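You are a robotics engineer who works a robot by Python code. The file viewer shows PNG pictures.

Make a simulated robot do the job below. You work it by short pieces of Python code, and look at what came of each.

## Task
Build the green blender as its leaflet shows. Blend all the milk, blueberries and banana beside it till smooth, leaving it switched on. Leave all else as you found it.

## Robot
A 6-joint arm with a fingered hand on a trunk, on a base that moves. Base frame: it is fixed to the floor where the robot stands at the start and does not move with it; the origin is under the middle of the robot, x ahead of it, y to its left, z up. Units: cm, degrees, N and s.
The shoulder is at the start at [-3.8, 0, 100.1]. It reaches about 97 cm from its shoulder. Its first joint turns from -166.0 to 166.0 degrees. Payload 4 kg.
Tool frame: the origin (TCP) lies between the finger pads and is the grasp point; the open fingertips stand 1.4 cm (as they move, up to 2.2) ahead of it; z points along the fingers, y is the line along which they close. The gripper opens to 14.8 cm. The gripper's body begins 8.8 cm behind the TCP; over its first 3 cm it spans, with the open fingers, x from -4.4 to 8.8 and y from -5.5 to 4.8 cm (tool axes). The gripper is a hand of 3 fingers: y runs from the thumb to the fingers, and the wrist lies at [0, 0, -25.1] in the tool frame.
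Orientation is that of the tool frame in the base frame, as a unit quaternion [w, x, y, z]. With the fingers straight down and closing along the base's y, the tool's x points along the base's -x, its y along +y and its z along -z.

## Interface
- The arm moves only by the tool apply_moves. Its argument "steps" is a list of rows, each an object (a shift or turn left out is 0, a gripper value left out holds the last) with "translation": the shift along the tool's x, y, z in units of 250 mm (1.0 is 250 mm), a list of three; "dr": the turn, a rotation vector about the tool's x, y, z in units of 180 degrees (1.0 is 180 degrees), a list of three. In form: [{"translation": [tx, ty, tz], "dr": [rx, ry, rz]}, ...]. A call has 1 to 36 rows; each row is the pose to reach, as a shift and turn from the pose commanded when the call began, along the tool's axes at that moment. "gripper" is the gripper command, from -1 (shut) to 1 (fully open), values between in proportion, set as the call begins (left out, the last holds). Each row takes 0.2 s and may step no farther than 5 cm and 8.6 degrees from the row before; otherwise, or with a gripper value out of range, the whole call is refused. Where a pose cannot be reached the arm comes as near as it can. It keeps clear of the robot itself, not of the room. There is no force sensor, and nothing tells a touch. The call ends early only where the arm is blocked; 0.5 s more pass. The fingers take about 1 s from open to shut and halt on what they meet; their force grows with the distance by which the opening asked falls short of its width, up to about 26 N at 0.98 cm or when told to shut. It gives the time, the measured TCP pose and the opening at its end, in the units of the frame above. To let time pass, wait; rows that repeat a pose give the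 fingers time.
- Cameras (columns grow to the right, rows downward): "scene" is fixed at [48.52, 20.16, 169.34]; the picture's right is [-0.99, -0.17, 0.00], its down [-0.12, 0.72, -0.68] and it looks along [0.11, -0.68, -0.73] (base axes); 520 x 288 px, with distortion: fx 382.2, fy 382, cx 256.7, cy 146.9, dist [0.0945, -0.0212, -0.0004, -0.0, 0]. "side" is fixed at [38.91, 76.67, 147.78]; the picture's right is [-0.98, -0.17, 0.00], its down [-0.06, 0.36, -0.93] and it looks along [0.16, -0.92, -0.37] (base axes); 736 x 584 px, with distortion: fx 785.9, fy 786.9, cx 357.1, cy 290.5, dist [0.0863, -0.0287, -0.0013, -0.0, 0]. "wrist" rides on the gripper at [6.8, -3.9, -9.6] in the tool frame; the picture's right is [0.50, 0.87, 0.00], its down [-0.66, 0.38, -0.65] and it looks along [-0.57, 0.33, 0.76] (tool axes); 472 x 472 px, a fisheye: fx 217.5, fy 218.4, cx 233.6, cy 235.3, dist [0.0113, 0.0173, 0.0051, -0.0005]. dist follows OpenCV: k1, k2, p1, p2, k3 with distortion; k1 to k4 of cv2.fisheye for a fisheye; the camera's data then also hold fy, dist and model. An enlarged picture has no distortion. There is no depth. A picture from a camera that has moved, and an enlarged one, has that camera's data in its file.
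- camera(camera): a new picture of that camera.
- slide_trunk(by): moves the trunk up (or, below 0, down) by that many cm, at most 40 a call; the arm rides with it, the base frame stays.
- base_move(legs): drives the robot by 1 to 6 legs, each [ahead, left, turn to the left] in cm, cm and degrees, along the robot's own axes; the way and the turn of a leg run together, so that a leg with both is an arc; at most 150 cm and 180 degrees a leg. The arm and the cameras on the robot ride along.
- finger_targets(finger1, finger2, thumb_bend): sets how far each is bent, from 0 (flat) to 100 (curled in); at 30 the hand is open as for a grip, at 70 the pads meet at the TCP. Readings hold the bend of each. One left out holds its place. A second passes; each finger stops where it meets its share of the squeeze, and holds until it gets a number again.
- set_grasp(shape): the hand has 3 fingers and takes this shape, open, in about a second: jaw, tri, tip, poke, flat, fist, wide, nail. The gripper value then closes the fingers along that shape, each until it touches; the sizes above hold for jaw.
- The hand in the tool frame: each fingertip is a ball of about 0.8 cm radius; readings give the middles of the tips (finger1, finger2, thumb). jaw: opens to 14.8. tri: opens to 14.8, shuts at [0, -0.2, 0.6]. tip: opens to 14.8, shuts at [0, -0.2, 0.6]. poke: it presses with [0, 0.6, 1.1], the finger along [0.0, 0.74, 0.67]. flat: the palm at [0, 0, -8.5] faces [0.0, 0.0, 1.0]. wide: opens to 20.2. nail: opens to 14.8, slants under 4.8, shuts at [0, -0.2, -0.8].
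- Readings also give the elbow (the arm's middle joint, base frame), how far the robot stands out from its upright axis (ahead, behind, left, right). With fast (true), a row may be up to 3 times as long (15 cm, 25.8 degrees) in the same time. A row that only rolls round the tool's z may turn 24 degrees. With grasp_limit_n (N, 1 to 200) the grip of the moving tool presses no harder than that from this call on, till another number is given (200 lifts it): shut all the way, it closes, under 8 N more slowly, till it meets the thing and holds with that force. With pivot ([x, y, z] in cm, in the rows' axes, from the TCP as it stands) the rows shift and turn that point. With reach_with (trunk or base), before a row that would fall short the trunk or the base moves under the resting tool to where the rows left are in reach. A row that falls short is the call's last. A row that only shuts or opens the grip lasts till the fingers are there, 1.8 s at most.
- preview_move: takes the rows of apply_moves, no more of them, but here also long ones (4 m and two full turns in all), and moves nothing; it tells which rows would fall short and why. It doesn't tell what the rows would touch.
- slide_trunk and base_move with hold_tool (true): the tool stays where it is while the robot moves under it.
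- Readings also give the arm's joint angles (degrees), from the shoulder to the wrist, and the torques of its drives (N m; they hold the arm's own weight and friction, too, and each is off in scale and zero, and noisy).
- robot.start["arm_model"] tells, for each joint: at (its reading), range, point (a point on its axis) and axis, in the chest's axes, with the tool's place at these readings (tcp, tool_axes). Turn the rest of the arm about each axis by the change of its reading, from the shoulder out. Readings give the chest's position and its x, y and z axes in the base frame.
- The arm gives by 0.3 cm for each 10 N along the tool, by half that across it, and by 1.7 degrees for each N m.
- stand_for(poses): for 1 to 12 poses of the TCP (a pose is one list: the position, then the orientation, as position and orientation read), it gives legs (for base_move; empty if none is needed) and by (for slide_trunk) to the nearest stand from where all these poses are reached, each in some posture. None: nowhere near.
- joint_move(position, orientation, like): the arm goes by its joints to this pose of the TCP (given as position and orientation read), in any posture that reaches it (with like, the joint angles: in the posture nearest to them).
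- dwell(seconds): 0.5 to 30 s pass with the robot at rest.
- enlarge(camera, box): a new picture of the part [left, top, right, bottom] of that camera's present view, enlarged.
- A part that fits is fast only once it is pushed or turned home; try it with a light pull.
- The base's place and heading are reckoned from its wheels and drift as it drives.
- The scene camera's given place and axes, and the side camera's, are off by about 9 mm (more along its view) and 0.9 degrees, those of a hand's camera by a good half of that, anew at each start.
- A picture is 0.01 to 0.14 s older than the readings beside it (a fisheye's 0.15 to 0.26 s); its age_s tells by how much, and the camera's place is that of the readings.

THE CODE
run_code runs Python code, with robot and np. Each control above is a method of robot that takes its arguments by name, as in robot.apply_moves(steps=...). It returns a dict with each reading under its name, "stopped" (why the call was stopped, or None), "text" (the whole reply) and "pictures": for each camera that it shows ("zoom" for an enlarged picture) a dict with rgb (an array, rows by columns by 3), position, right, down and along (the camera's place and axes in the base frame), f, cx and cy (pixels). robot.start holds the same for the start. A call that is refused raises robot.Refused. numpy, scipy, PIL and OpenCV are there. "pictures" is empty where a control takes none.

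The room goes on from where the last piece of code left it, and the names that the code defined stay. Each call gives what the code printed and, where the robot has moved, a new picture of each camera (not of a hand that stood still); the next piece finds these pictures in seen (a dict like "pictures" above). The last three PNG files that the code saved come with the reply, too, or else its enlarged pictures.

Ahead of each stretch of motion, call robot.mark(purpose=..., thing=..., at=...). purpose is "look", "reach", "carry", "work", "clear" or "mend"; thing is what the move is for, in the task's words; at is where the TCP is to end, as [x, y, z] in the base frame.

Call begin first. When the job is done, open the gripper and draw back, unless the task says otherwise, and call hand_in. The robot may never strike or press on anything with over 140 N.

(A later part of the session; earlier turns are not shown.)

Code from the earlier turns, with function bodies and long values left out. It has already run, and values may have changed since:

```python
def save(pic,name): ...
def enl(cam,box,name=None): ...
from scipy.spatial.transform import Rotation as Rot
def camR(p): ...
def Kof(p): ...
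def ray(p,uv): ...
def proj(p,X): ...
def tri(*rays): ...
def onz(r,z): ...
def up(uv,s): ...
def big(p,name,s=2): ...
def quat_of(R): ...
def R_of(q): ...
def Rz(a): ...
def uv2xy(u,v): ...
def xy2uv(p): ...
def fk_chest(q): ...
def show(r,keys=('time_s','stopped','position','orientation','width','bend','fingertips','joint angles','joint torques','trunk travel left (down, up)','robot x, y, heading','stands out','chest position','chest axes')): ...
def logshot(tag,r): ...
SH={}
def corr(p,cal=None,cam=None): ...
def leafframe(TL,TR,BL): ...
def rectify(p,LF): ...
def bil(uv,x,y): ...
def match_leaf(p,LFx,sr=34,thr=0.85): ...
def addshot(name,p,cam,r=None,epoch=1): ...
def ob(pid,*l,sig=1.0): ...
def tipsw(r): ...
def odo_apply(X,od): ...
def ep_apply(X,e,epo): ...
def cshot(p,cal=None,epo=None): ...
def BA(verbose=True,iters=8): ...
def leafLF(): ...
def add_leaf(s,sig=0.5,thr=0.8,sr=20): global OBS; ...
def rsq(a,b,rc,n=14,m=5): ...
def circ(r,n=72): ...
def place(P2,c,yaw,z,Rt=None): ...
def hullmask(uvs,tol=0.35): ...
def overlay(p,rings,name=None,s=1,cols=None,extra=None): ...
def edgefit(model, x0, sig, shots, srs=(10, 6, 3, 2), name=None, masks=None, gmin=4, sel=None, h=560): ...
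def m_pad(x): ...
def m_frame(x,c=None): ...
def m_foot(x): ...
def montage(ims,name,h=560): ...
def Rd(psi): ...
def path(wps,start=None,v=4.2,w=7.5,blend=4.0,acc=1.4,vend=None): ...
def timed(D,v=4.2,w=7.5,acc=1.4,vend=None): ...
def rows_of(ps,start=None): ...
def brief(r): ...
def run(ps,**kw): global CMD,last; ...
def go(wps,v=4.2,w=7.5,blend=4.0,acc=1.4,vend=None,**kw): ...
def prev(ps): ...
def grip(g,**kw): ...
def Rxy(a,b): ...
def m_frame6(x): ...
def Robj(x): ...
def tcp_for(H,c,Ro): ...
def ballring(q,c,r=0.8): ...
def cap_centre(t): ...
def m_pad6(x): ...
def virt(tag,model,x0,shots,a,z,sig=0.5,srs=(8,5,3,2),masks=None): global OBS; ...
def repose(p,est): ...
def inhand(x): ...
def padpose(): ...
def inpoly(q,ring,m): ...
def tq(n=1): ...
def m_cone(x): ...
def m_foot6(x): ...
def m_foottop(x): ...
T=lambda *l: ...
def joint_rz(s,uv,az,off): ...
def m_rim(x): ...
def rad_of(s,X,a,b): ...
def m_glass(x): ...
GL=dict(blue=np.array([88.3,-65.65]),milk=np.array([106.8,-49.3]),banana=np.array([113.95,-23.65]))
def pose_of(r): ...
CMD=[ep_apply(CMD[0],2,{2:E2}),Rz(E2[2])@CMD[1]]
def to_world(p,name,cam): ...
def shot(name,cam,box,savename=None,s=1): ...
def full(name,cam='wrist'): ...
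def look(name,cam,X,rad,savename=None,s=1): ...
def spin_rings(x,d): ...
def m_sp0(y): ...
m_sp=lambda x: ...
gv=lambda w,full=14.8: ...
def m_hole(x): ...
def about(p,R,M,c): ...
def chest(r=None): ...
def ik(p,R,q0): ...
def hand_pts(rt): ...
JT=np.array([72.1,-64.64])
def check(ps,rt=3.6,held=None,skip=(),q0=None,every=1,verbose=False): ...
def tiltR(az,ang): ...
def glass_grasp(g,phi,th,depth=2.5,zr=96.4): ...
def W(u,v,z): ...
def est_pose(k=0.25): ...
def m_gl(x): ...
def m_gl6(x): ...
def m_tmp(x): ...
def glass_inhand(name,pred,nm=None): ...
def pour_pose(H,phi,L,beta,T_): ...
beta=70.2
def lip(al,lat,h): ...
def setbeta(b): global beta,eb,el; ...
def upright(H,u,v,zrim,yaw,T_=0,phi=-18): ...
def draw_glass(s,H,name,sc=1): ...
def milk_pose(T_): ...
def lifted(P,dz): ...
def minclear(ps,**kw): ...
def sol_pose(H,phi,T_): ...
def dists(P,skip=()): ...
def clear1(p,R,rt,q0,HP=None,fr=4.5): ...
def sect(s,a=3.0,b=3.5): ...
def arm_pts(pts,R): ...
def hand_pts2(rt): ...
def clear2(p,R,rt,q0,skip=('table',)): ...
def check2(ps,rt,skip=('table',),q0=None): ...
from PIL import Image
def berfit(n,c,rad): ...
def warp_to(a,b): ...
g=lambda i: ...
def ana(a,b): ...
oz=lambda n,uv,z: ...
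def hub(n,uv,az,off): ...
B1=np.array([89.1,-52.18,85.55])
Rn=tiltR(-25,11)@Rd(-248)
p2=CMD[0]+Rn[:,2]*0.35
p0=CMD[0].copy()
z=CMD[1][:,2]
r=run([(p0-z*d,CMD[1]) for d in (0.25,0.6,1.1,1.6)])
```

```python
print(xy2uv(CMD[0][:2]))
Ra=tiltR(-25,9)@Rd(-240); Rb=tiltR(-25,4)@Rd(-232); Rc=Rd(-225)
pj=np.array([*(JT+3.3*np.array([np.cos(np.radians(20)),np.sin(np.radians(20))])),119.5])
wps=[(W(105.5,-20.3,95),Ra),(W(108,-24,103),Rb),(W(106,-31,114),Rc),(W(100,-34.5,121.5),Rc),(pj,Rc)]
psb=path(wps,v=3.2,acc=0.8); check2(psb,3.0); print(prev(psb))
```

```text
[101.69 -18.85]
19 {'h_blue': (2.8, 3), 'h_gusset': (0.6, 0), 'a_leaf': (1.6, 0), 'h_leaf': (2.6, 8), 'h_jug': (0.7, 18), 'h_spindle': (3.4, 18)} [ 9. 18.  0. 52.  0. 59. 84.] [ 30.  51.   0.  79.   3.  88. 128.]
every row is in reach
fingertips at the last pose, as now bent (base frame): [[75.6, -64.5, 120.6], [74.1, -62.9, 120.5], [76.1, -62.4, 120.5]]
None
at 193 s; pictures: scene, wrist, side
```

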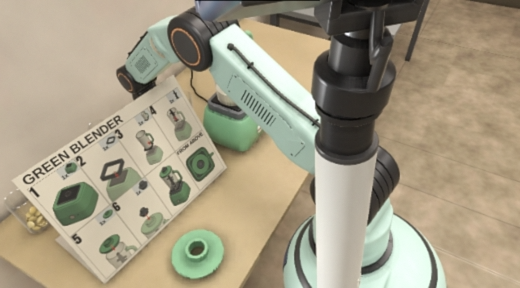

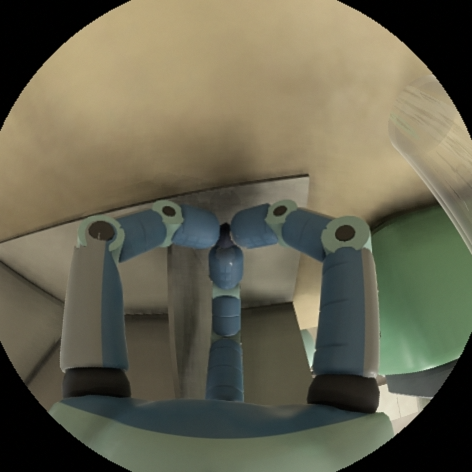

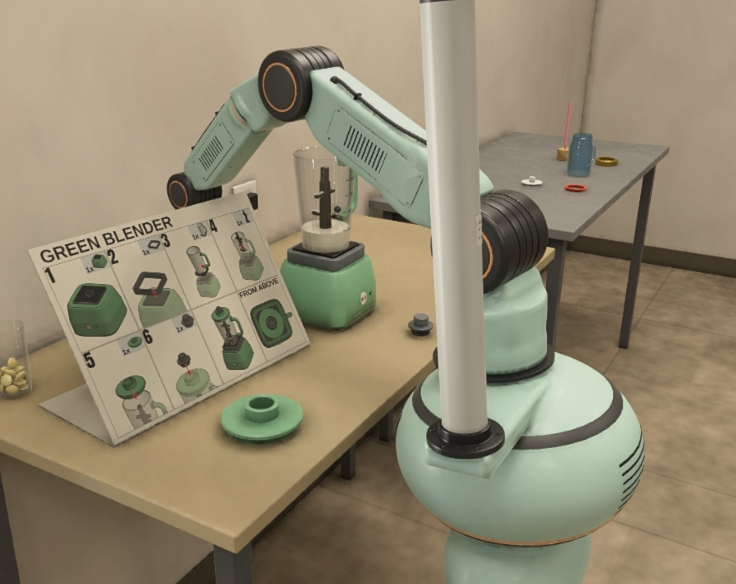

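```python
Rc=Rd(-190); pj[2]=118.6
wps=[(W(105.5,-20.3,95),Ra),(W(108,-24,103),Rb),(W(106.5,-31,114),Rd(-215)),(W(100,-34.5,121),Rd(-200)),(pj,Rc)]
psb=path(wps,v=3.2,acc=0.8); check2(psb,3.0)
robot.mark(purpose='mend',thing='stray blueberry',at=pj.round(1).tolist())
r=run(psb)
look('wn7z','wrist',CMD[0]+[0,0,0.3],7,'a.png'); full('wn7');
```

```text
19 {'h_blue': (2.8, 3), 'h_gusset': (0.6, 0), 'a_leaf': (1.6, 0), 'h_leaf': (2.9, 8), 'h_jug': (-0.2, 18), 'h_spindle': (2.2, 18)} [ 9. 18.  0. 50.  0. 59. 49.] [ 30.  51.   0.  80.   3.  87. 128.]
t 197.6 stop None pos [ 75.03 -63.32 119.05] err [-0.17  0.2   0.45] aerr [-0.46  0.04  0.1 ] w 0.86 bend [73.0, 72.0, 61.0] 
  q [29.7, 17.3, 0.0, 80.9, 2.7, 76.4, 49.4] tq [0.54, -15.76, 0.01, -8.01, -0.03, 0.06, -0.02] chest [37.57, -22.9, 115.42]
at 199 s; pictures: scene, wrist, side, a.png
```

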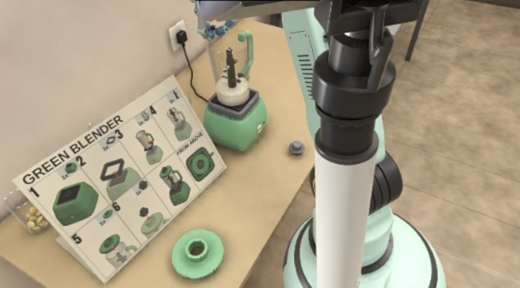

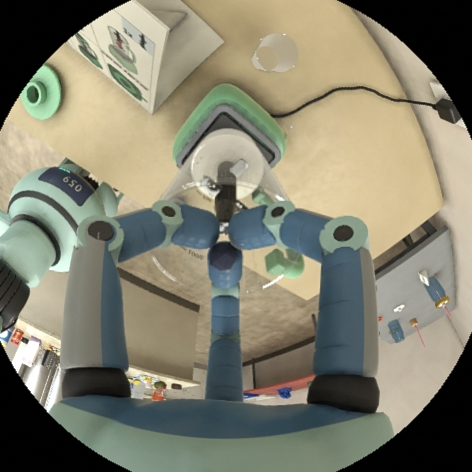

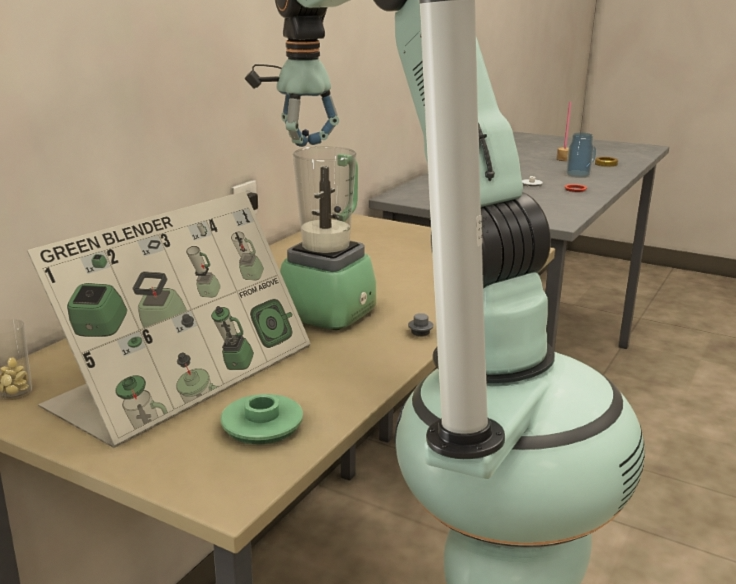

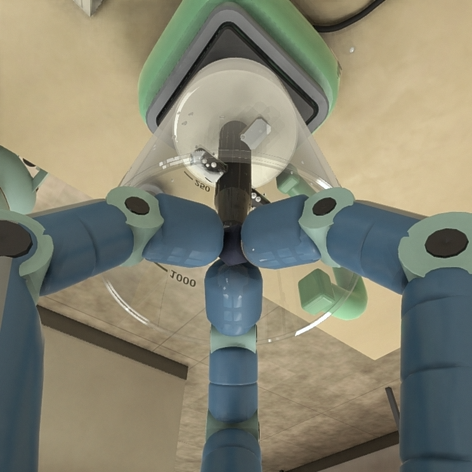

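```python
look('wn8z','wrist',CMD[0]+[0,0,1.3],3); look('sn8','side',CMD[0]+[-2,0,-2],9); look('cn8','scene',CMD[0]+[-2,0,-5],11)
montage([SH['wn8z']['rgb'],SH['sn8']['rgb']],'a.png',h=700)
Image.fromarray(SH['cn8']['rgb']).save('b.png')
```

```text
at 200 s; pictures: a.png, b.png
```

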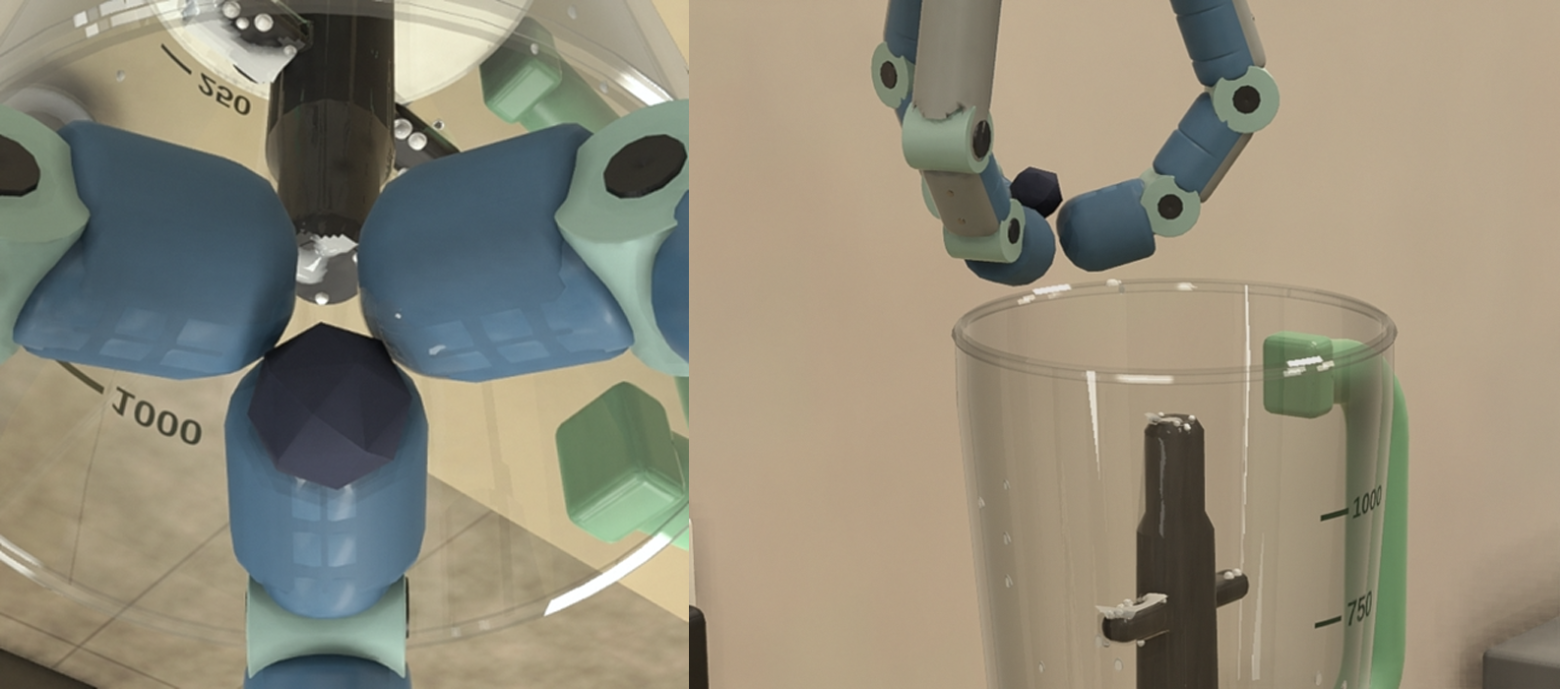

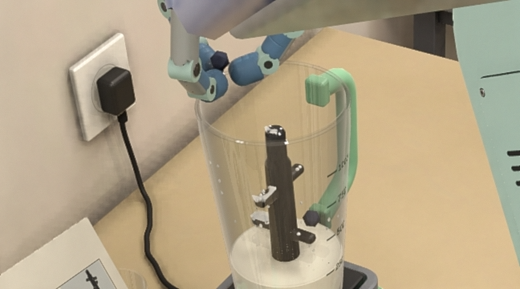

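```python
r=grip(gv(3.4),grasp_limit_n=18)
look('wn9z','wrist',CMD[0]+[0,0,0.3],7); look('sn9','side',[72.1,-64.6,110],13); look('cn9','scene',[72.1,-64.6,108],14)
montage([SH['wn9z']['rgb'],SH['sn9']['rgb']],'a.png',h=700)
Image.fromarray(SH['cn9']['rgb']).save('b.png')
```

```text
t 200.5 stop None pos [ 75.08 -63.36 119.03] err [-0.12  0.16  0.43] aerr [-0.46  0.04 -0.02] w 3.24 bend [66.0, 66.0, 54.0] 
  q [29.6, 17.5, 0.0, 80.7, 2.7, 76.5, 49.5] tq [0.92, -16.36, -0.13, -7.98, 0.05, 0.01, -0.05] chest [37.59, -22.92, 115.42]
at 202 s; pictures: scene, wrist, side, a.png, b.png
```

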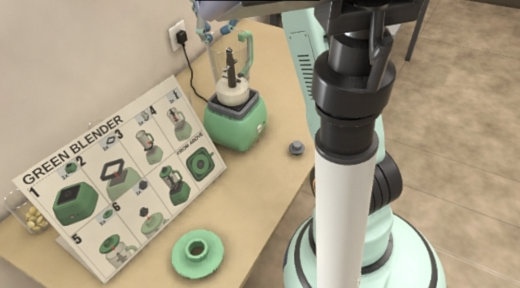

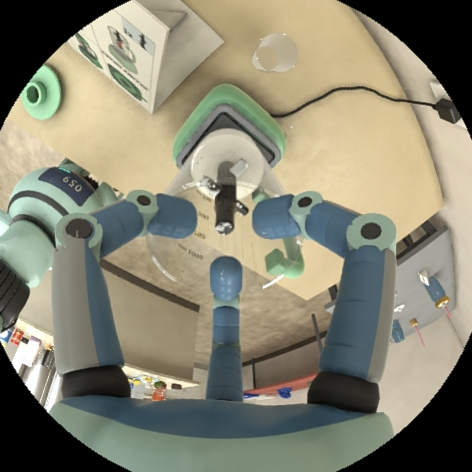

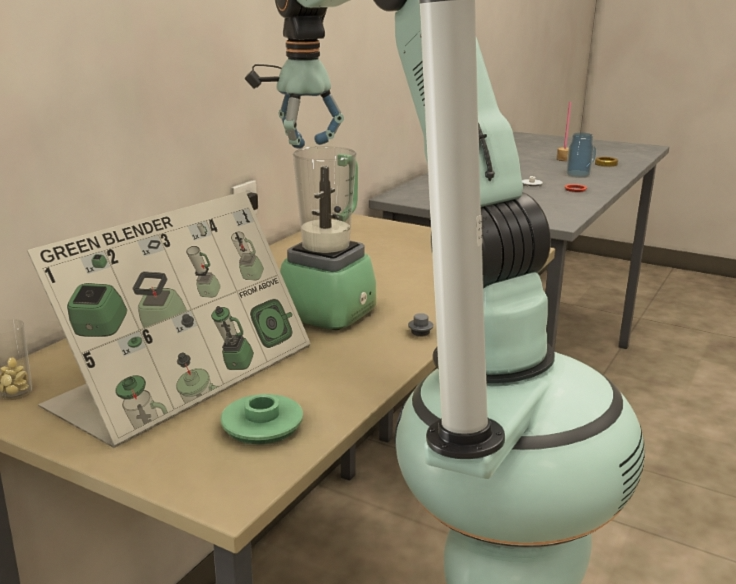

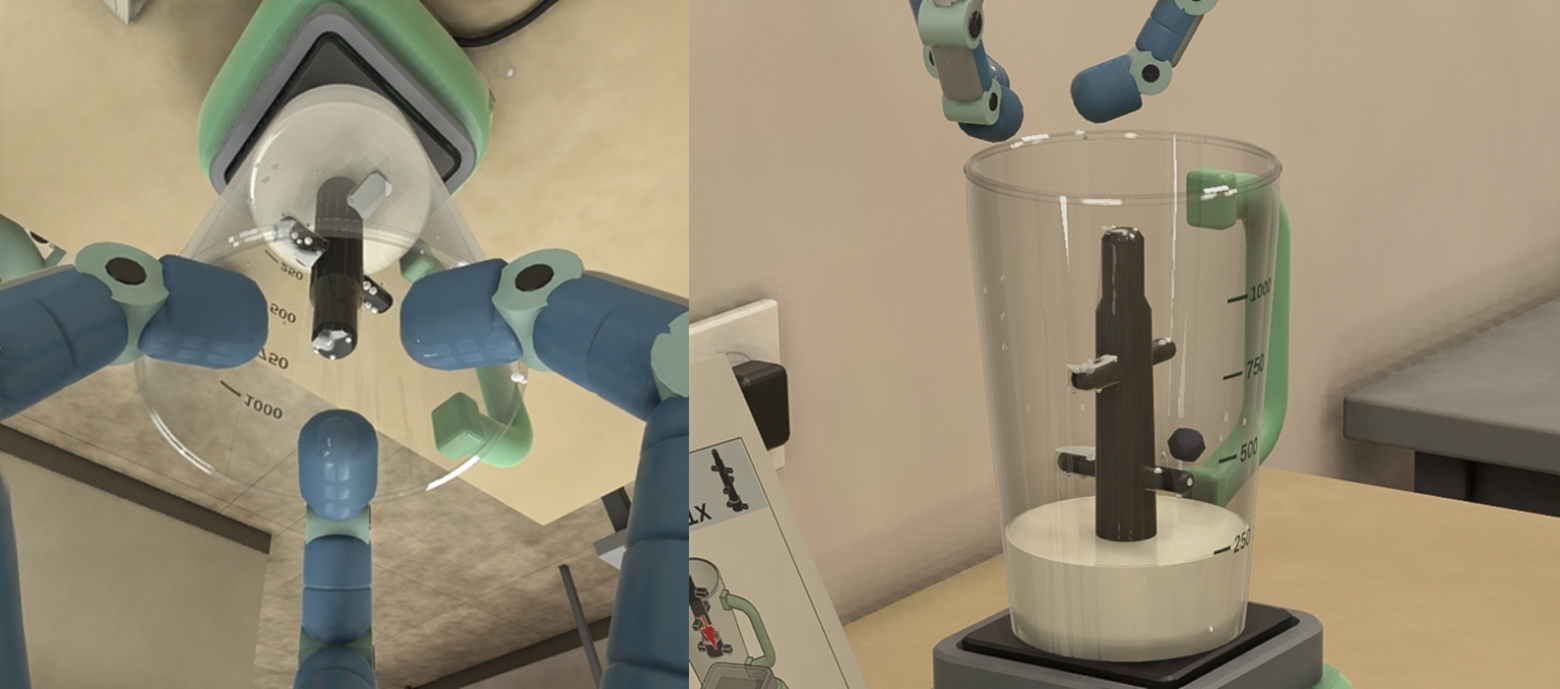

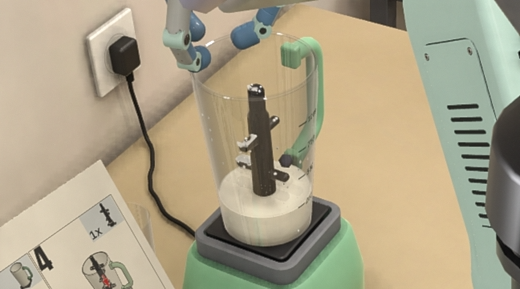

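```python
pg,Rg_=glass_grasp(GL['banana'],5,10,zr=96.3); print(pg,xy2uv(pg[:2]))
ppre=pg-Rg_[:,2]*7.5+np.array([-0.3,0,0])
Rm=tiltR(185,6)@Rd(-125); Rm2=tiltR(185,12)@Rd(-92)
wps=[(np.array([80,-60,121.5]),Rd(-178)),(W(107,-5,120),Rm),(W(112,12.5,111.5),Rm2),(ppre,Rg_)]
psb=path(wps,w=10); check2(psb,3.0); print(prev(psb))
check2([(ppre,Rg_)],8.2); check2([(pg,Rg_)],5.3)
for p,R in psb: print(p.round(1),end=' ')
```

```text
[113.85 -23.66  94.39] [115.13  16.3 ]
18 {'h_jug': (0.2, 0), 'h_spindle': (2.6, 0), 'h_leaf': (0.4, 17), 'h_banana': (3.4, 17)} [-21.  18.   0.  48.  -1.  64.  -5.] [29. 52.  0. 79.  3. 81. 49.]
every row is in reach
fingertips at the last pose, as now bent (base frame): [[113.2, -21.4, 102.8], [113.6, -25.7, 102.8], [109.8, -23.9, 102.2]]
None
1 {'h_leaf': (0.4, 0), 'h_wall': (3.4, 0)} [-21.  52.   0.  48.  -1.  64.  -5.] [-21.  52.   0.  48.  -1.  64.  -5.]
1 {'h_leaf': (3.7, 0), 'h_banana': (1.2, 0)} [-21.  60.   0.  44.  -1.  60.  -5.] [-21.  60.   0.  44.  -1.  60.  -5.]
[ 75.8 -63.1 119. ] [ 77.4 -61.9 120. ] [ 80.1 -59.8 121.1] [ 83.1 -56.9 121.3] [ 86. -54. 121.] [ 89.  -51.  120.8] [ 91.9 -48.1 120.6] [ 94.8 -45.1 120.3] [ 97.7 -42.2 120. ] [100.3 -39.1 118.9] [102.5 -36.  117.2] [104.7 -33.  115.4] [106.9 -29.9 113.6] [109.  -27.1 111.5] [110.5 -25.3 108. ] [111.5 -24.5 104.7] [112.  -24.  102.6] [112.2 -23.8 101.8]
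at 202 s; pictures: scene, wrist, side
```

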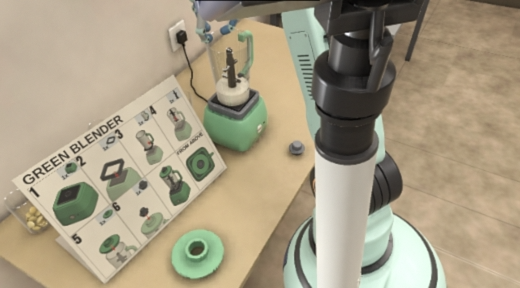

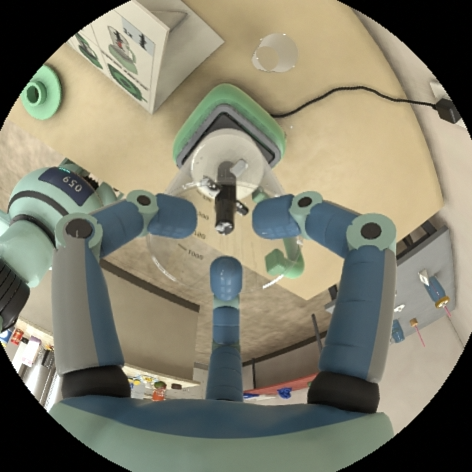

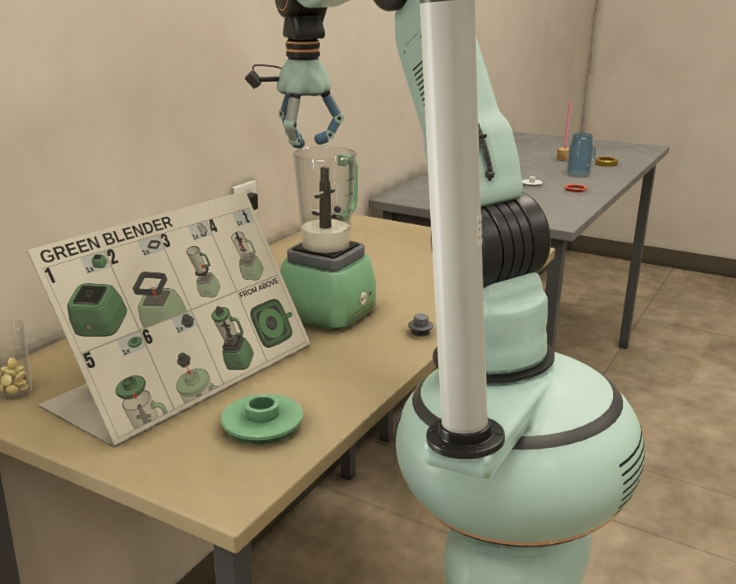

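```python
q0=np.array([-21,55,0,46,-1,62,-5.])
for phi in (5,-10,-20,-30,-40):
    for th in (8,10):
        pg,Rg_=glass_grasp(GL['banana'],phi,th,zr=96.3); o=[]
        for h in (0,3,6,8,10,13):
            q,e,D=clear2(pg-Rg_[:,2]*h*0.5+[0,0,h*0.5],Rg_,5.3,q0)
            o.append((h,round(float(min(D['h_leaf'],D['a_leaf'])),1),round(float(D['h_wall']),1),int(q[3]),round(float(e),2)))
        print(phi,th,o)
print(robot.start['arm_model'])
```

```text
5 8 [(0, 4.0, 4.1, 38, 0.0), (3, 2.6, 4.2, 38, 0.0), (6, 1.6, 4.4, 37, 0.0), (8, 1.8, 4.6, 36, 0.0), (10, 2.6, 4.7, 34, 0.0), (13, 3.6, 4.9, 30, 0.0)]
5 10 [(0, 3.7, 4.1, 44, 0.0), (3, 2.3, 4.4, 44, 0.0), (6, 1.2, 4.6, 43, 0.0), (8, 1.3, 4.7, 43, 0.0), (10, 2.1, 4.9, 41, 0.0), (13, 3.3, 5.1, 39, 0.0)]
-10 8 [(0, 4.6, 5.1, 38, 0.0), (3, 5.0, 5.3, 38, 0.0), (6, 4.2, 5.5, 37, 0.0), (8, 4.1, 5.7, 35, 0.0), (10, 4.0, 5.8, 33, 0.0), (13, 2.8, 6.0, 29, 0.0)]
-10 10 [(0, 3.9, 5.2, 43, 0.0), (3, 4.8, 5.4, 44, 0.0), (6, 3.9, 5.7, 43, 0.0), (8, 3.7, 5.9, 42, 0.0), (10, 3.7, 6.0, 41, 0.0), (13, 2.5, 6.3, 38, 0.0)]
-20 8 [(0, 4.5, 5.9, 37, 0.0), (3, 5.4, 6.1, 36, 0.0), (6, 4.6, 6.3, 35, 0.0), (8, 4.3, 6.5, 34, 0.0), (10, 3.8, 6.6, 32, 0.0), (13, 2.6, 6.8, 27, 0.0)]
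-20 10 [(0, 3.8, 6.0, 42, 0.0), (3, 4.7, 6.3, 42, 0.0), (6, 4.1, 6.5, 42, 0.0), (8, 3.8, 6.7, 41, 0.0), (10, 3.5, 6.9, 39, 0.0), (13, 2.3, 7.1, 36, 0.0)]
-30 8 [(0, 4.5, 5.1, 35, 0.0), (3, 5.4, 5.3, 34, 0.0), (6, 4.6, 5.5, 33, 0.0), (8, 4.3, 5.6, 31, 0.0), (10, 3.7, 5.8, 28, 0.0), (13, 2.5, 6.0, 22, 0.0)]
-30 10 [(0, 3.9, 5.1, 40, 0.0), (3, 4.7, 5.4, 40, 0.0), (6, 4.1, 5.7, 39, 0.0), (8, 3.8, 5.8, 38, 0.0), (10, 3.5, 6.0, 36, 0.0), (13, 2.2, 6.3, 33, 0.0)]
-40 8 [(0, 4.7, 4.3, 31, 0.0), (3, 5.5, 4.5, 31, 0.0), (6, 4.6, 4.7, 29, 0.0), (8, 4.4, 4.9, 26, 0.0), (10, 4.1, 5.0, 23, 0.0), (13, 3.0, 5.2, 12, 0.08)]
-40 10 [(0, 4.1, 4.4, 37, 0.0), (3, 4.9, 4.7, 37, 0.0), (6, 4.2, 4.9, 35, 0.0), (8, 3.9, 5.1, 34, 0.0), (10, 3.9, 5.2, 32, 0.0), (13, 2.8, 5.5, 27, 0.0)]
{'at': [45.96, -10.15, 0.0, 98.45, 8.15, 83.85, -136.28], 'range': [[-164.0, 164.0], [-84.0, 118.0], [0.0, 0.0], [2.0, 147.0], [-164.0, 164.0], [-115.0, 115.0], [-172.0, 172.0]], 'point': [[3.0, 0.0, -16.75], [3.0, 0.0, 0.0], [1.62, 1.42, 11.06], [1.01, 2.05, 37.52], [8.62, -5.81, 41.65], [24.95, -22.7, 42.35], [26.32, -22.7, 35.49]], 'axis': [[0.0, 0.0, -1.0], [0.7189, 0.6951, 0.0], [0.0, 0.0, 0.0], [0.7189, 0.6951, 0.0], [0.6948, -0.7186, 0.0297], [0.7087, 0.6911, 0.1418], [0.1962, 0.0, -0.9806]], 'slides': [False, False, False, False, False, False, False], 'tcp': [29.87, -22.7, 17.77], 'tool_axes': [[-0.9806, 0.0, -0.1962], [0.0, 1.0, 0.0], [0.1962, 0.0, -0.9806]]}
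at 202 s; pictures: none, as the robot has not moved
```

```python
PHI=-15
pg,Rg_=glass_grasp(GL['banana'],PHI,10,zr=96.3)
Hb=(Rg_.T@(np.r_[GL['banana'],96.3]-pg),Rg_.T)
def sol2(H,T_,lat,al=-2.4,dh=0):
    return pour_pose(H,PHI,lip(np.interp(T_,[25,60,80,120],[al-4,al-1,al,al+.1]),lat,dh+np.interp(T_,[25,60,75,88,98,105,115,125,135],[7.5,4.6,2.9,2.0,2.2,3.1,4.5,6.0,7.8])),beta,T_)
for b,q7 in ((80,-130),(100,-150),(180,120),(160,140)):
    setbeta(b)
    for lat in (-2,2):
        print('beta',b,'lat',lat)
        q=check([sol2(Hb,T_,lat) for T_ in range(25,131,5)],3.6,Hb,q0=[30,20,0,70,0,80,q7]); print('   ',q.round(0))
```

```text
beta 80 lat -2
n 22 ikerr 0.00 qmin [   7.    9.    0.   65. -120.   52. -134.] qmax [ 35.  28.   0. 120.  -8. 107. -26.] maxstep [2. 3. 0. 6. 9. 6. 9.]
    {('glass', 'jug'): (2.0, 12), ('glass', 'handle'): (2.0, 0), ('hand', 'jug'): (0.8, 20), ('hand', 'handle'): (2.9, 12), ('hand', 'spindle'): (4.7, 14)}
    [   9.   28.    0.  119. -120.  107.  -26.]
beta 80 lat 2
n 22 ikerr 0.00 qmin [   9.    4.    0.   73. -121.   49. -137.] qmax [ 38.  25.   0. 127.  -7. 109. -22.] maxstep [ 2.  3.  0.  6.  9.  6. 10.]
    {('glass', 'jug'): (2.0, 12), ('glass', 'handle'): (0.6, 0), ('hand', 'jug'): (0.8, 20), ('hand', 'handle'): (3.3, 12), ('hand', 'spindle'): (4.7, 14)}
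    [  11.   25.    0.  126. -121.  109.  -22.]
beta 100 lat -2
n 22 ikerr 0.00 qmin [  12.    3.    0.   65. -139.   32. -153.] qmax [ 33.  23.   0. 133.  -4. 104. -14.] maxstep [ 2.  4.  0.  8. 15.  8. 15.]
    {('glass', 'jug'): (2.0, 12), ('glass', 'handle'): (4.4, 12), ('hand', 'jug'): (0.8, 20), ('hand', 'handle'): (3.0, 12), ('hand', 'spindle'): (4.7, 14)}
    [  14.   23.    0.  131. -139.  104.  -14.]
beta 100 lat 2
n 22 ikerr 0.00 qmin [  17.   -1.    0.   70. -143.   28. -157.] qmax [ 37.  21.   0. 138.  -2. 105. -10.] maxstep [ 2.  4.  0.  7. 17.  8. 18.]
    {('glass', 'jug'): (2.0, 12), ('glass', 'handle'): (2.3, 0), ('hand', 'jug'): (0.8, 20), ('hand', 'handle'): (3.2, 13), ('hand', 'spindle'): (4.7, 14)}
    [  19.   21.    0.  136. -143.  105.  -10.]
beta 180 lat -2
n 22 ikerr 0.00 qmin [29.  6.  0. 74. 15. 57. 27.] qmax [ 55.  28.   0. 125. 121. 114. 128.] maxstep [2. 3. 0. 5. 8. 5. 8.]
    {('glass', 'jug'): (2.0, 12), ('hand', 'jug'): (0.8, 20), ('hand', 'handle'): (3.7, 14), ('hand', 'spindle'): (4.7, 14)}
    [ 52.  28.   0. 124. 121. 114.  27.]
beta 180 lat 2
n 22 ikerr 0.00 qmin [32. 12.  0. 66. 15. 59. 31.] qmax [ 57.  32.   0. 117. 121. 113. 126.] maxstep [2. 3. 0. 6. 7. 5. 8.]
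    {('glass', 'jug'): (2.0, 12), ('hand', 'jug'): (0.8, 20), ('hand', 'handle'): (3.0, 15), ('hand', 'spindle'): (4.7, 14)}
    [ 54.  32.   0. 117. 121. 113.  31.]
beta 160 lat -2
n 22 ikerr 0.00 qmin [30.  1.  0. 71. 11. 38. 17.] qmax [ 49.  23.   0. 136. 141. 109. 148.] maxstep [ 2.  4.  0.  7. 13.  7. 13.]
    {('glass', 'jug'): (2.0, 12), ('hand', 'jug'): (0.8, 20), ('hand', 'handle'): (3.6, 14), ('hand', 'spindle'): (4.7, 14)}
    [ 46.  23.   0. 134. 141. 109.  17.]
beta 160 lat 2
n 22 ikerr 0.00 qmin [33.  5.  0. 65. 12. 41. 20.] qmax [ 53.  26.   0. 130. 139. 108. 145.] maxstep [ 2.  4.  0.  7. 12.  7. 12.]
    {('glass', 'jug'): (2.0, 12), ('hand', 'jug'): (0.8, 20), ('hand', 'handle'): (2.6, 14), ('glass', 'handle'): (4.4, 13), ('hand', 'spindle'): (4.7, 14)}
    [ 50.  26.   0. 129. 139. 108.  20.]
at 202 s; pictures: none, as the robot has not moved
```

```python
setbeta(80)
ppre=pg-Rg_[:,2]*3.5+np.array([0,0,3.7])
Rm=tiltR(165,6)@Rd(-135); Rm2=tiltR(165,11)@Rd(-110)
wps=[(np.array([80,-60,121.5]),Rd(-180)),(W(108,-5,120.5),Rm),(W(113.3,13,112),Rm2),(ppre,Rg_)]
psb=path(wps,w=10); check2(psb,4.0); print(prev(psb)); check2([(ppre,Rg_)],8.2)
robot.mark(purpose='reach',thing='glass of banana',at=pg.round(1).tolist())
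r=run(psb)
r=robot.set_grasp(shape='tri'); last=r; brief(r)
full('wg1'); look('wg1z','wrist',np.r_[GL['banana'],91.5],8,'a.png')
```

```text
19 {'h_jug': (0.5, 0), 'h_spindle': (2.5, 0), 'h_leaf': (2.8, 15), 'h_banana': (3.0, 18)} [-22.  18.   0.  42.  -5.  68.  18.] [29. 55.  0. 79.  3. 81. 49.]
every row is in reach
fingertips at the last pose, as now bent (base frame): [[115.0, -21.5, 102.5], [113.8, -25.7, 102.6], [110.9, -22.7, 101.9]]
None
1 {} [-22.  55.   0.  42.  -5.  68.  18.] [-22.  55.   0.  42.  -5.  68.  18.]
t 206.1 stop None pos [112.9  -23.6  101.48] err [-0.36 -0.13 -0.06] aerr [-0.37  0.15 -0.15] w 3.24 bend [65.0, 66.0, 54.0] 
  q [-22.2, 54.2, 0.0, 44.4, -5.8, 66.6, 18.5] tq [-1.37, -25.08, -0.07, -8.4, 0.02, -0.16, 0.0] chest [37.58, -22.92, 115.42]
t 207.0 stop None pos [112.91 -23.55 101.51] err [-0.35 -0.08 -0.03] aerr [-0.3   0.06 -0.15] w 14.61 bend [31.0, 31.0, 31.0] 
  q [-22.3, 54.2, 0.0, 44.4, -5.7, 66.6, 18.6] tq [-0.78, -25.1, -0.17, -8.05, -0.02, -0.12, -0.05] chest [37.59, -22.92, 115.42]
at 207 s; pictures: scene, wrist, side, a.png
```

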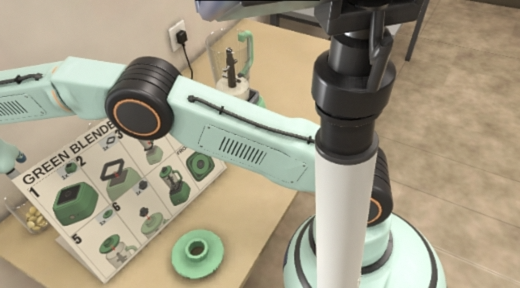

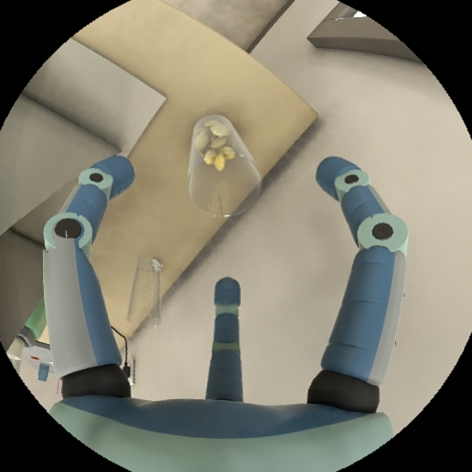

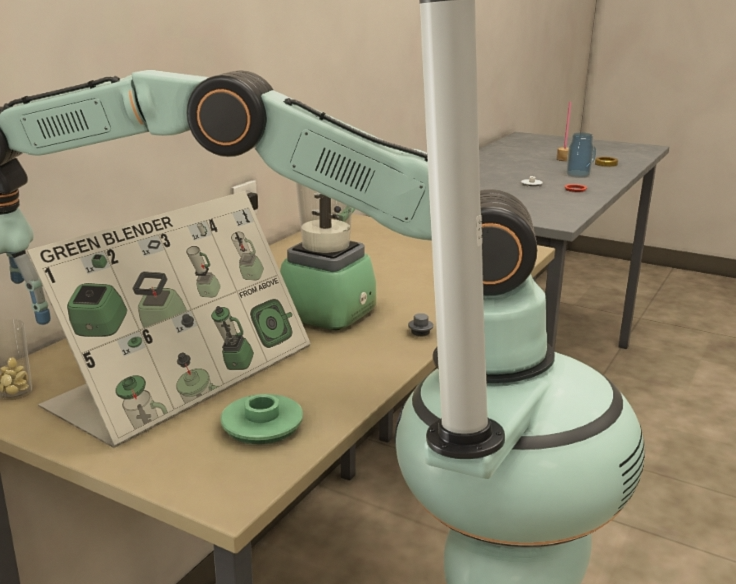

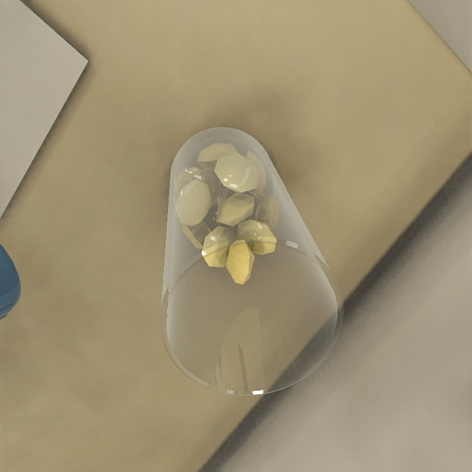

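```python
x=edgefit(lambda x:m_gl6([x[0],x[1],x[2],0,0]),[113.95,-23.65,96.3],[.8,.8,.4],['wg1z'],srs=(14,10,7,5,3,2),gmin=1.5,name='a.png',h=700); print(x)
```

```text
fit [113.81 -23.65  96.51] {'wg1z': (137, 0.51)}
[113.81 -23.65  96.51]
at 207 s; pictures: a.png
```

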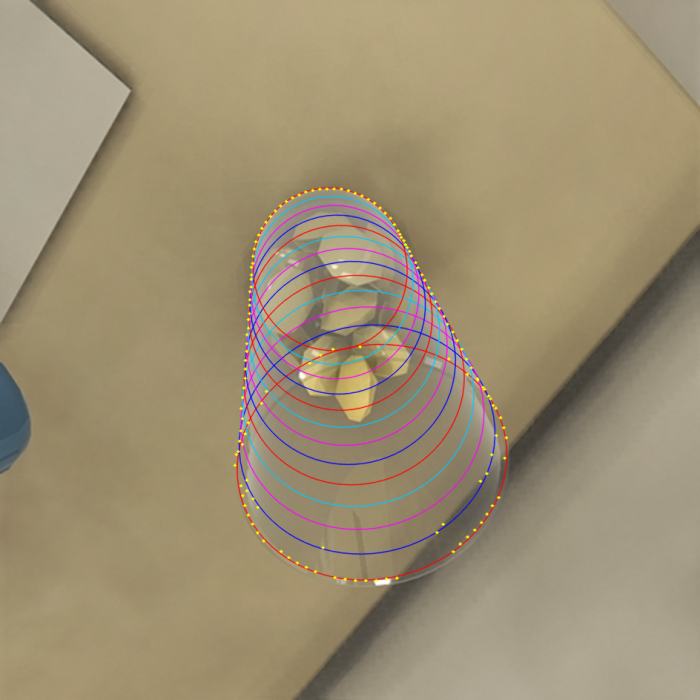

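```python
GB=np.array([113.85,-23.65]); ZB=96.5
pg,Rg_=glass_grasp(GB,PHI,10,zr=ZB)
ps=path([(pg,Rg_)],v=2.6,vend=(0.8,1.0)); check2(ps,5.3)
r=run(ps,gripper=gv(8.8),grasp_limit_n=18); print(r['fingertips'])
r=grip(-1,grasp_limit_n=18); print(r['fingertips'])
Hb=(Rg_.T@(np.r_[GB,ZB]-pg),Rg_.T)
Hb1=glass_inhand('wg2',Hb,'a.png'); print(Hb[0],Hb1[0],np.degrees(Rot.from_matrix(Hb1[1]@Hb[1].T).as_rotvec()))
```

```text
6 {'h_banana': (1.1, 3), 'a_leaf': (3.8, 5)} [-22.  55.   0.  43.  -6.  61.  18.] [-22.  60.   0.  44.  -5.  67.  18.]
t 208.7 stop None pos [113.34 -23.63  94.47] err [-0.41 -0.   -0.12] aerr [-0.28  0.22 -0.15] w 8.87 bend [46.0, 47.0, 46.0] 
  q [-22.0, 58.9, 0.0, 46.5, -6.0, 59.8, 19.0] tq [-0.94, -26.0, 0.02, -7.5, 0.0, -0.26, -0.05] chest [37.59, -22.92, 115.42]
[[4.51, 2.57, 0.61], [-4.49, 2.62, 0.6], [-0.06, -5.26, 0.61]]
t 210.8 stop None pos [113.34 -23.63  94.45] err [-0.41 -0.   -0.14] aerr [-0.28  0.22 -0.15] w 5.05 bend [56.0, 57.0, 57.0] 
  q [-22.0, 58.9, 0.0, 46.5, -6.0, 59.8, 19.0] tq [-0.82, -26.54, 0.1, -8.09, -0.03, -0.26, -0.05] chest [37.59, -22.92, 115.42]
[[2.92, 1.67, 0.53], [-2.93, 1.61, 0.62], [0.02, -3.19, 0.52]]
fit [-0.1   0.07  0.42 -0.12 -1.25] {'wg2': (136, 0.28)}
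[-0.    0.43 -1.86] [ 0.05  0.39 -2.3 ] [-1.24  0.2   0.04]
at 211 s; pictures: scene, wrist, side, a.png
```

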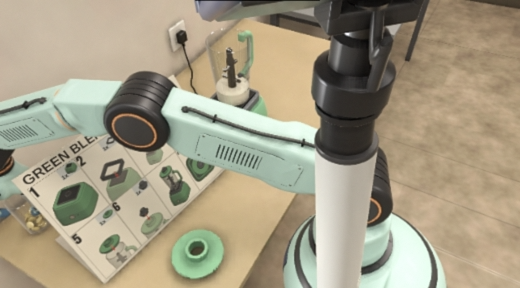

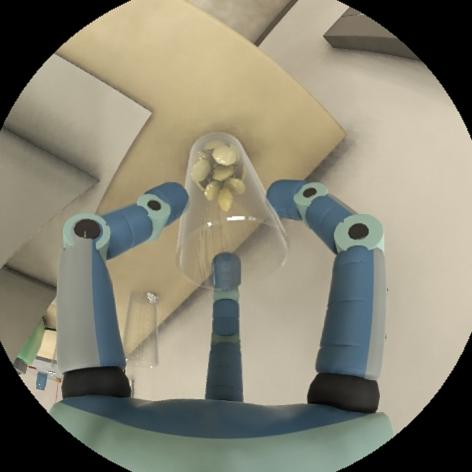

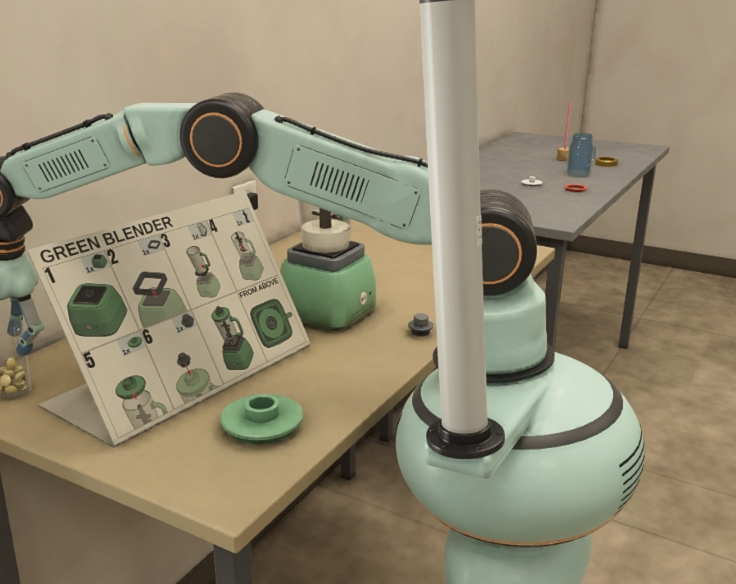

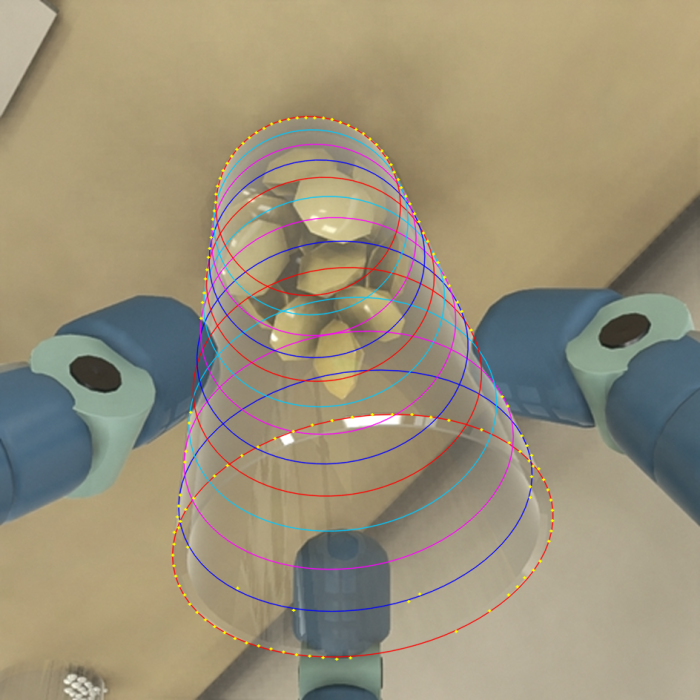

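```python
look('wm_res','wrist',np.r_[GL['milk'],86],4); look('wm_res2','wrist',np.r_[GL['milk'],90.5],8)
montage([SH['wm_res']['rgb'],SH['wm_res2']['rgb']],'a.png',h=640); print(SH['wm_res']['f'],np.linalg.norm(SH['wm_res']['position']-np.r_[GL['milk'],86]))
```

```text
1760.8 38.24758504802646
at 211 s; pictures: a.png
```

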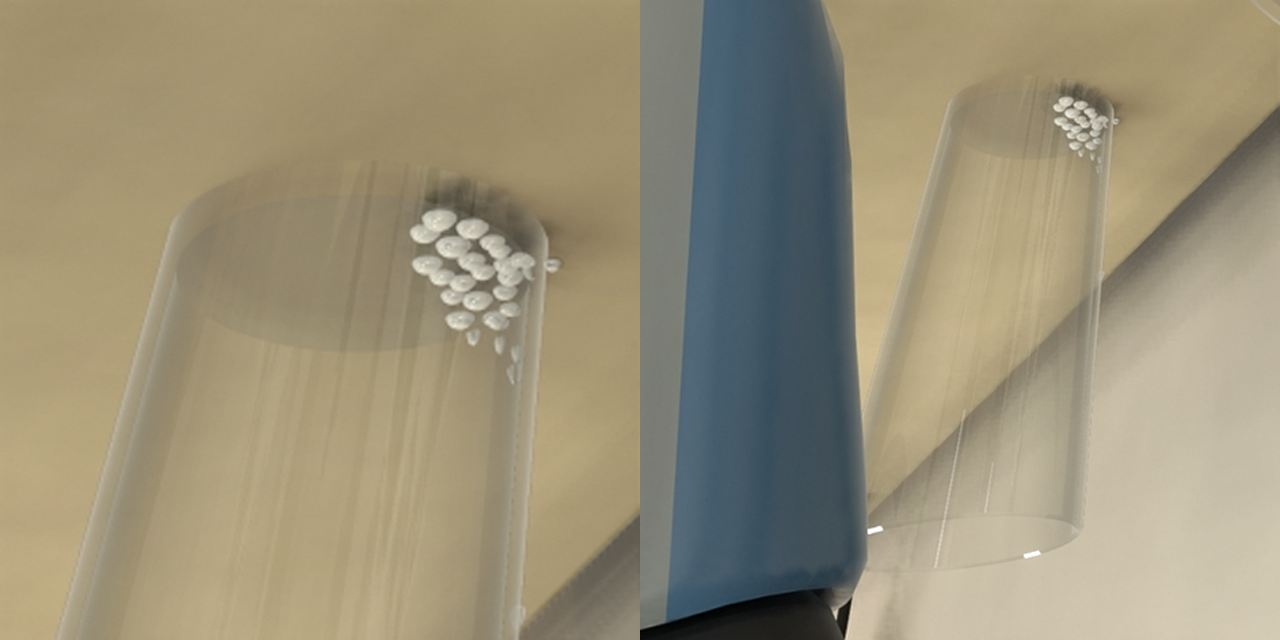

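```python
Hb=Hb1; ub=xy2uv(GB)
def sol3(H,T_,lat=1.9,al=-2.4,dh=0):
    return pour_pose(H,PHI,lip(np.interp(T_,[25,60,80,120],[al-4,al-1,al,al+.1]),lat*np.interp(T_,[25,70],[0,1]),dh+np.interp(T_,[25,45,60,75,88,98,105,115,125,135],[11,7.3,4.8,2.9,2.0,2.2,3.1,4.5,6.0,7.8])),beta,T_)
pl=(CMD[0]+[-0.15,0,4],CMD[1])
wps=[pl,upright(Hb,114.3,11,110,8,0,PHI),upright(Hb,109,-8,123,40,0,PHI),upright(Hb,99,-33,131,78,8,PHI),sol3(Hb,25),sol3(Hb,45),sol3(Hb,60)]
psb=path(wps,w=8.4,acc=1.1); q=check(psb,3.6,Hb); check2(psb,3.6); print(prev(psb))
q=check([sol3(Hb,T_) for T_ in range(60,136,5)],3.6,Hb,q0=q)
print([xy2uv(p[:2]).round(1) for p,R in wps])
```

```text
n 27 ikerr 0.00 qmin [ -22.    5.    0.   43.  -58.   48. -132.] qmax [ 35.  60.   0. 107.   6. 100.  18.] maxstep [ 4.  5.  0. 11. 12. 11. 12.]
    {('hand', 'leaf'): (2.7, 3), ('hand', 'banana'): (-0.6, 0), ('glass', 'table'): (1.1, 0), ('glass', 'banana'): (-0.1, 0), ('glass', 'leaf'): (3.8, 12), ('glass', 'jug'): (1.4, 18), ('glass', 'handle'): (1.9, 26), ('hand', 'jug'): (3.2, 26), ('hand', 'handle'): (4.6, 26)}
27 {'h_banana': (-0.6, 0), 'a_leaf': (3.9, 0), 'h_leaf': (2.7, 3), 'h_jug': (3.2, 26)} [ -22.    5.    0.   43.  -58.   48. -132.] [ 35.  60.   0. 107.   6. 100.  18.]
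every row is in reach
fingertips at the last pose, as now bent (base frame): [[66.8, -69.8, 121.8], [72.5, -70.9, 121.9], [69.2, -73.3, 125.7]]
None
n 16 ikerr 0.00 qmin [  10.    5.    0.  107. -125.   48.  -86.] qmax [ 21.  28.   0. 127. -58. 114. -22.] maxstep [ 2.  2.  0.  4.  9.  5. 10.]
    {('hand', 'jug'): (0.6, 8), ('hand', 'handle'): (3.2, 5), ('glass', 'jug'): (2.0, 5), ('glass', 'handle'): (1.9, 0), ('hand', 'spindle'): (4.6, 7)}
[array([114.9,  16.3]), array([114.3,  10.9]), array([109. ,  -8.1]), array([ 99. , -33.4]), array([ 91.5, -46.3]), array([ 90.4, -44.8]), array([ 89.5, -43.4])]
at 211 s; pictures: scene, wrist, side
```

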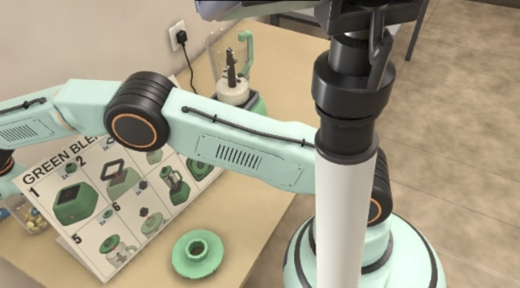

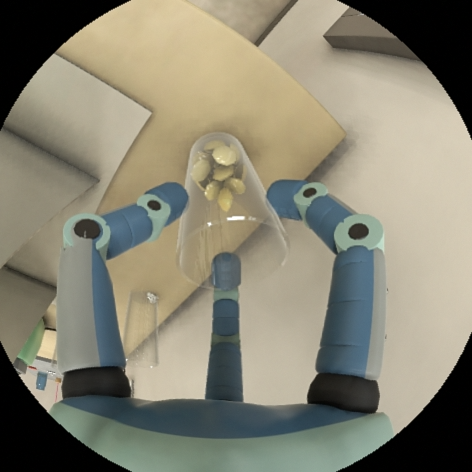

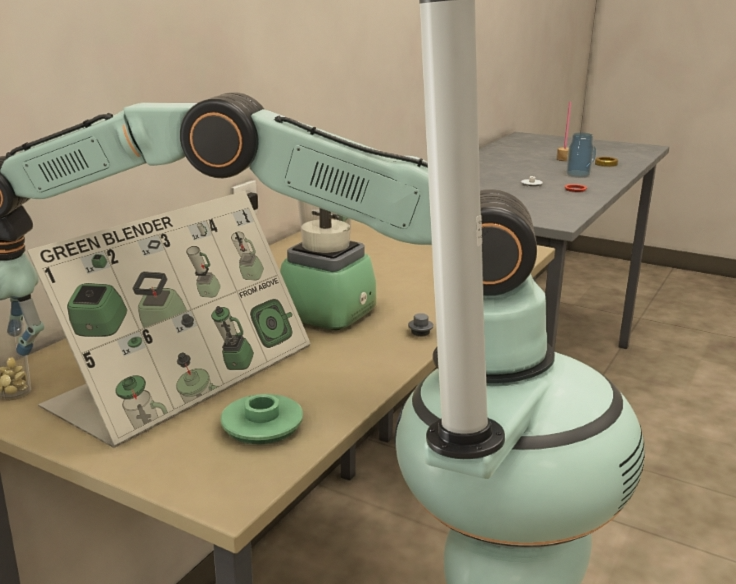

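```python
wps=[pl,upright(Hb,114.5,11,110,8,0,PHI),upright(Hb,110,-8,123,38,0,PHI),upright(Hb,101,-36,132,76,8,PHI),sol3(Hb,25,dh=1),sol3(Hb,45,dh=.6),sol3(Hb,60,dh=.3)]
psb=path(wps,w=8.2,acc=1.1); q=check(psb,3.6,Hb)
robot.mark(purpose='carry',thing='glass of banana',at=wps[-1][0].round(1).tolist())
r=run(psb)
Hb2=glass_inhand('wg3',Hb,'a.png'); print(Hb2[0],np.degrees(Rot.from_matrix(Hb2[1]@Hb[1].T).as_rotvec()))
look('sg3','side',[71,-67,119],12,'b.png')
```

```text
n 28 ikerr 0.02 qmin [ -22.    5.    0.   12.  -58.   49. -133.] qmax [ 35.  60.   0. 106.   6. 116.  18.] maxstep [ 4. 10.  0. 19. 12. 12. 12.]
    {('hand', 'leaf'): (2.8, 3), ('hand', 'banana'): (-0.6, 0), ('glass', 'table'): (1.0, 0), ('glass', 'banana'): (-0.1, 0), ('glass', 'jug'): (2.9, 19), ('glass', 'handle'): (2.2, 27), ('hand', 'jug'): (3.5, 27), ('hand', 'handle'): (4.8, 27)}
t 216.9 stop None pos [ 69.18 -70.85 123.77] err [-0.32  0.31  0.26] aerr [-0.03  0.01 -0.22] w 5.07 bend [56.0, 56.0, 57.0] 
  q [21.3, 4.1, 0.0, 107.0, -58.0, 49.0, -86.5] tq [1.16, -12.18, -0.01, -8.56, -0.71, 0.16, -0.11] chest [37.59, -22.93, 115.42]
fit [ 0.26 -0.22 -0.43  1.1  -0.23] {'wg3': (126, 0.45)}
[-0.1   0.64 -1.82] [0.06 1.11 0.17]
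at 217 s; pictures: scene, wrist, side, a.png, b.png
```

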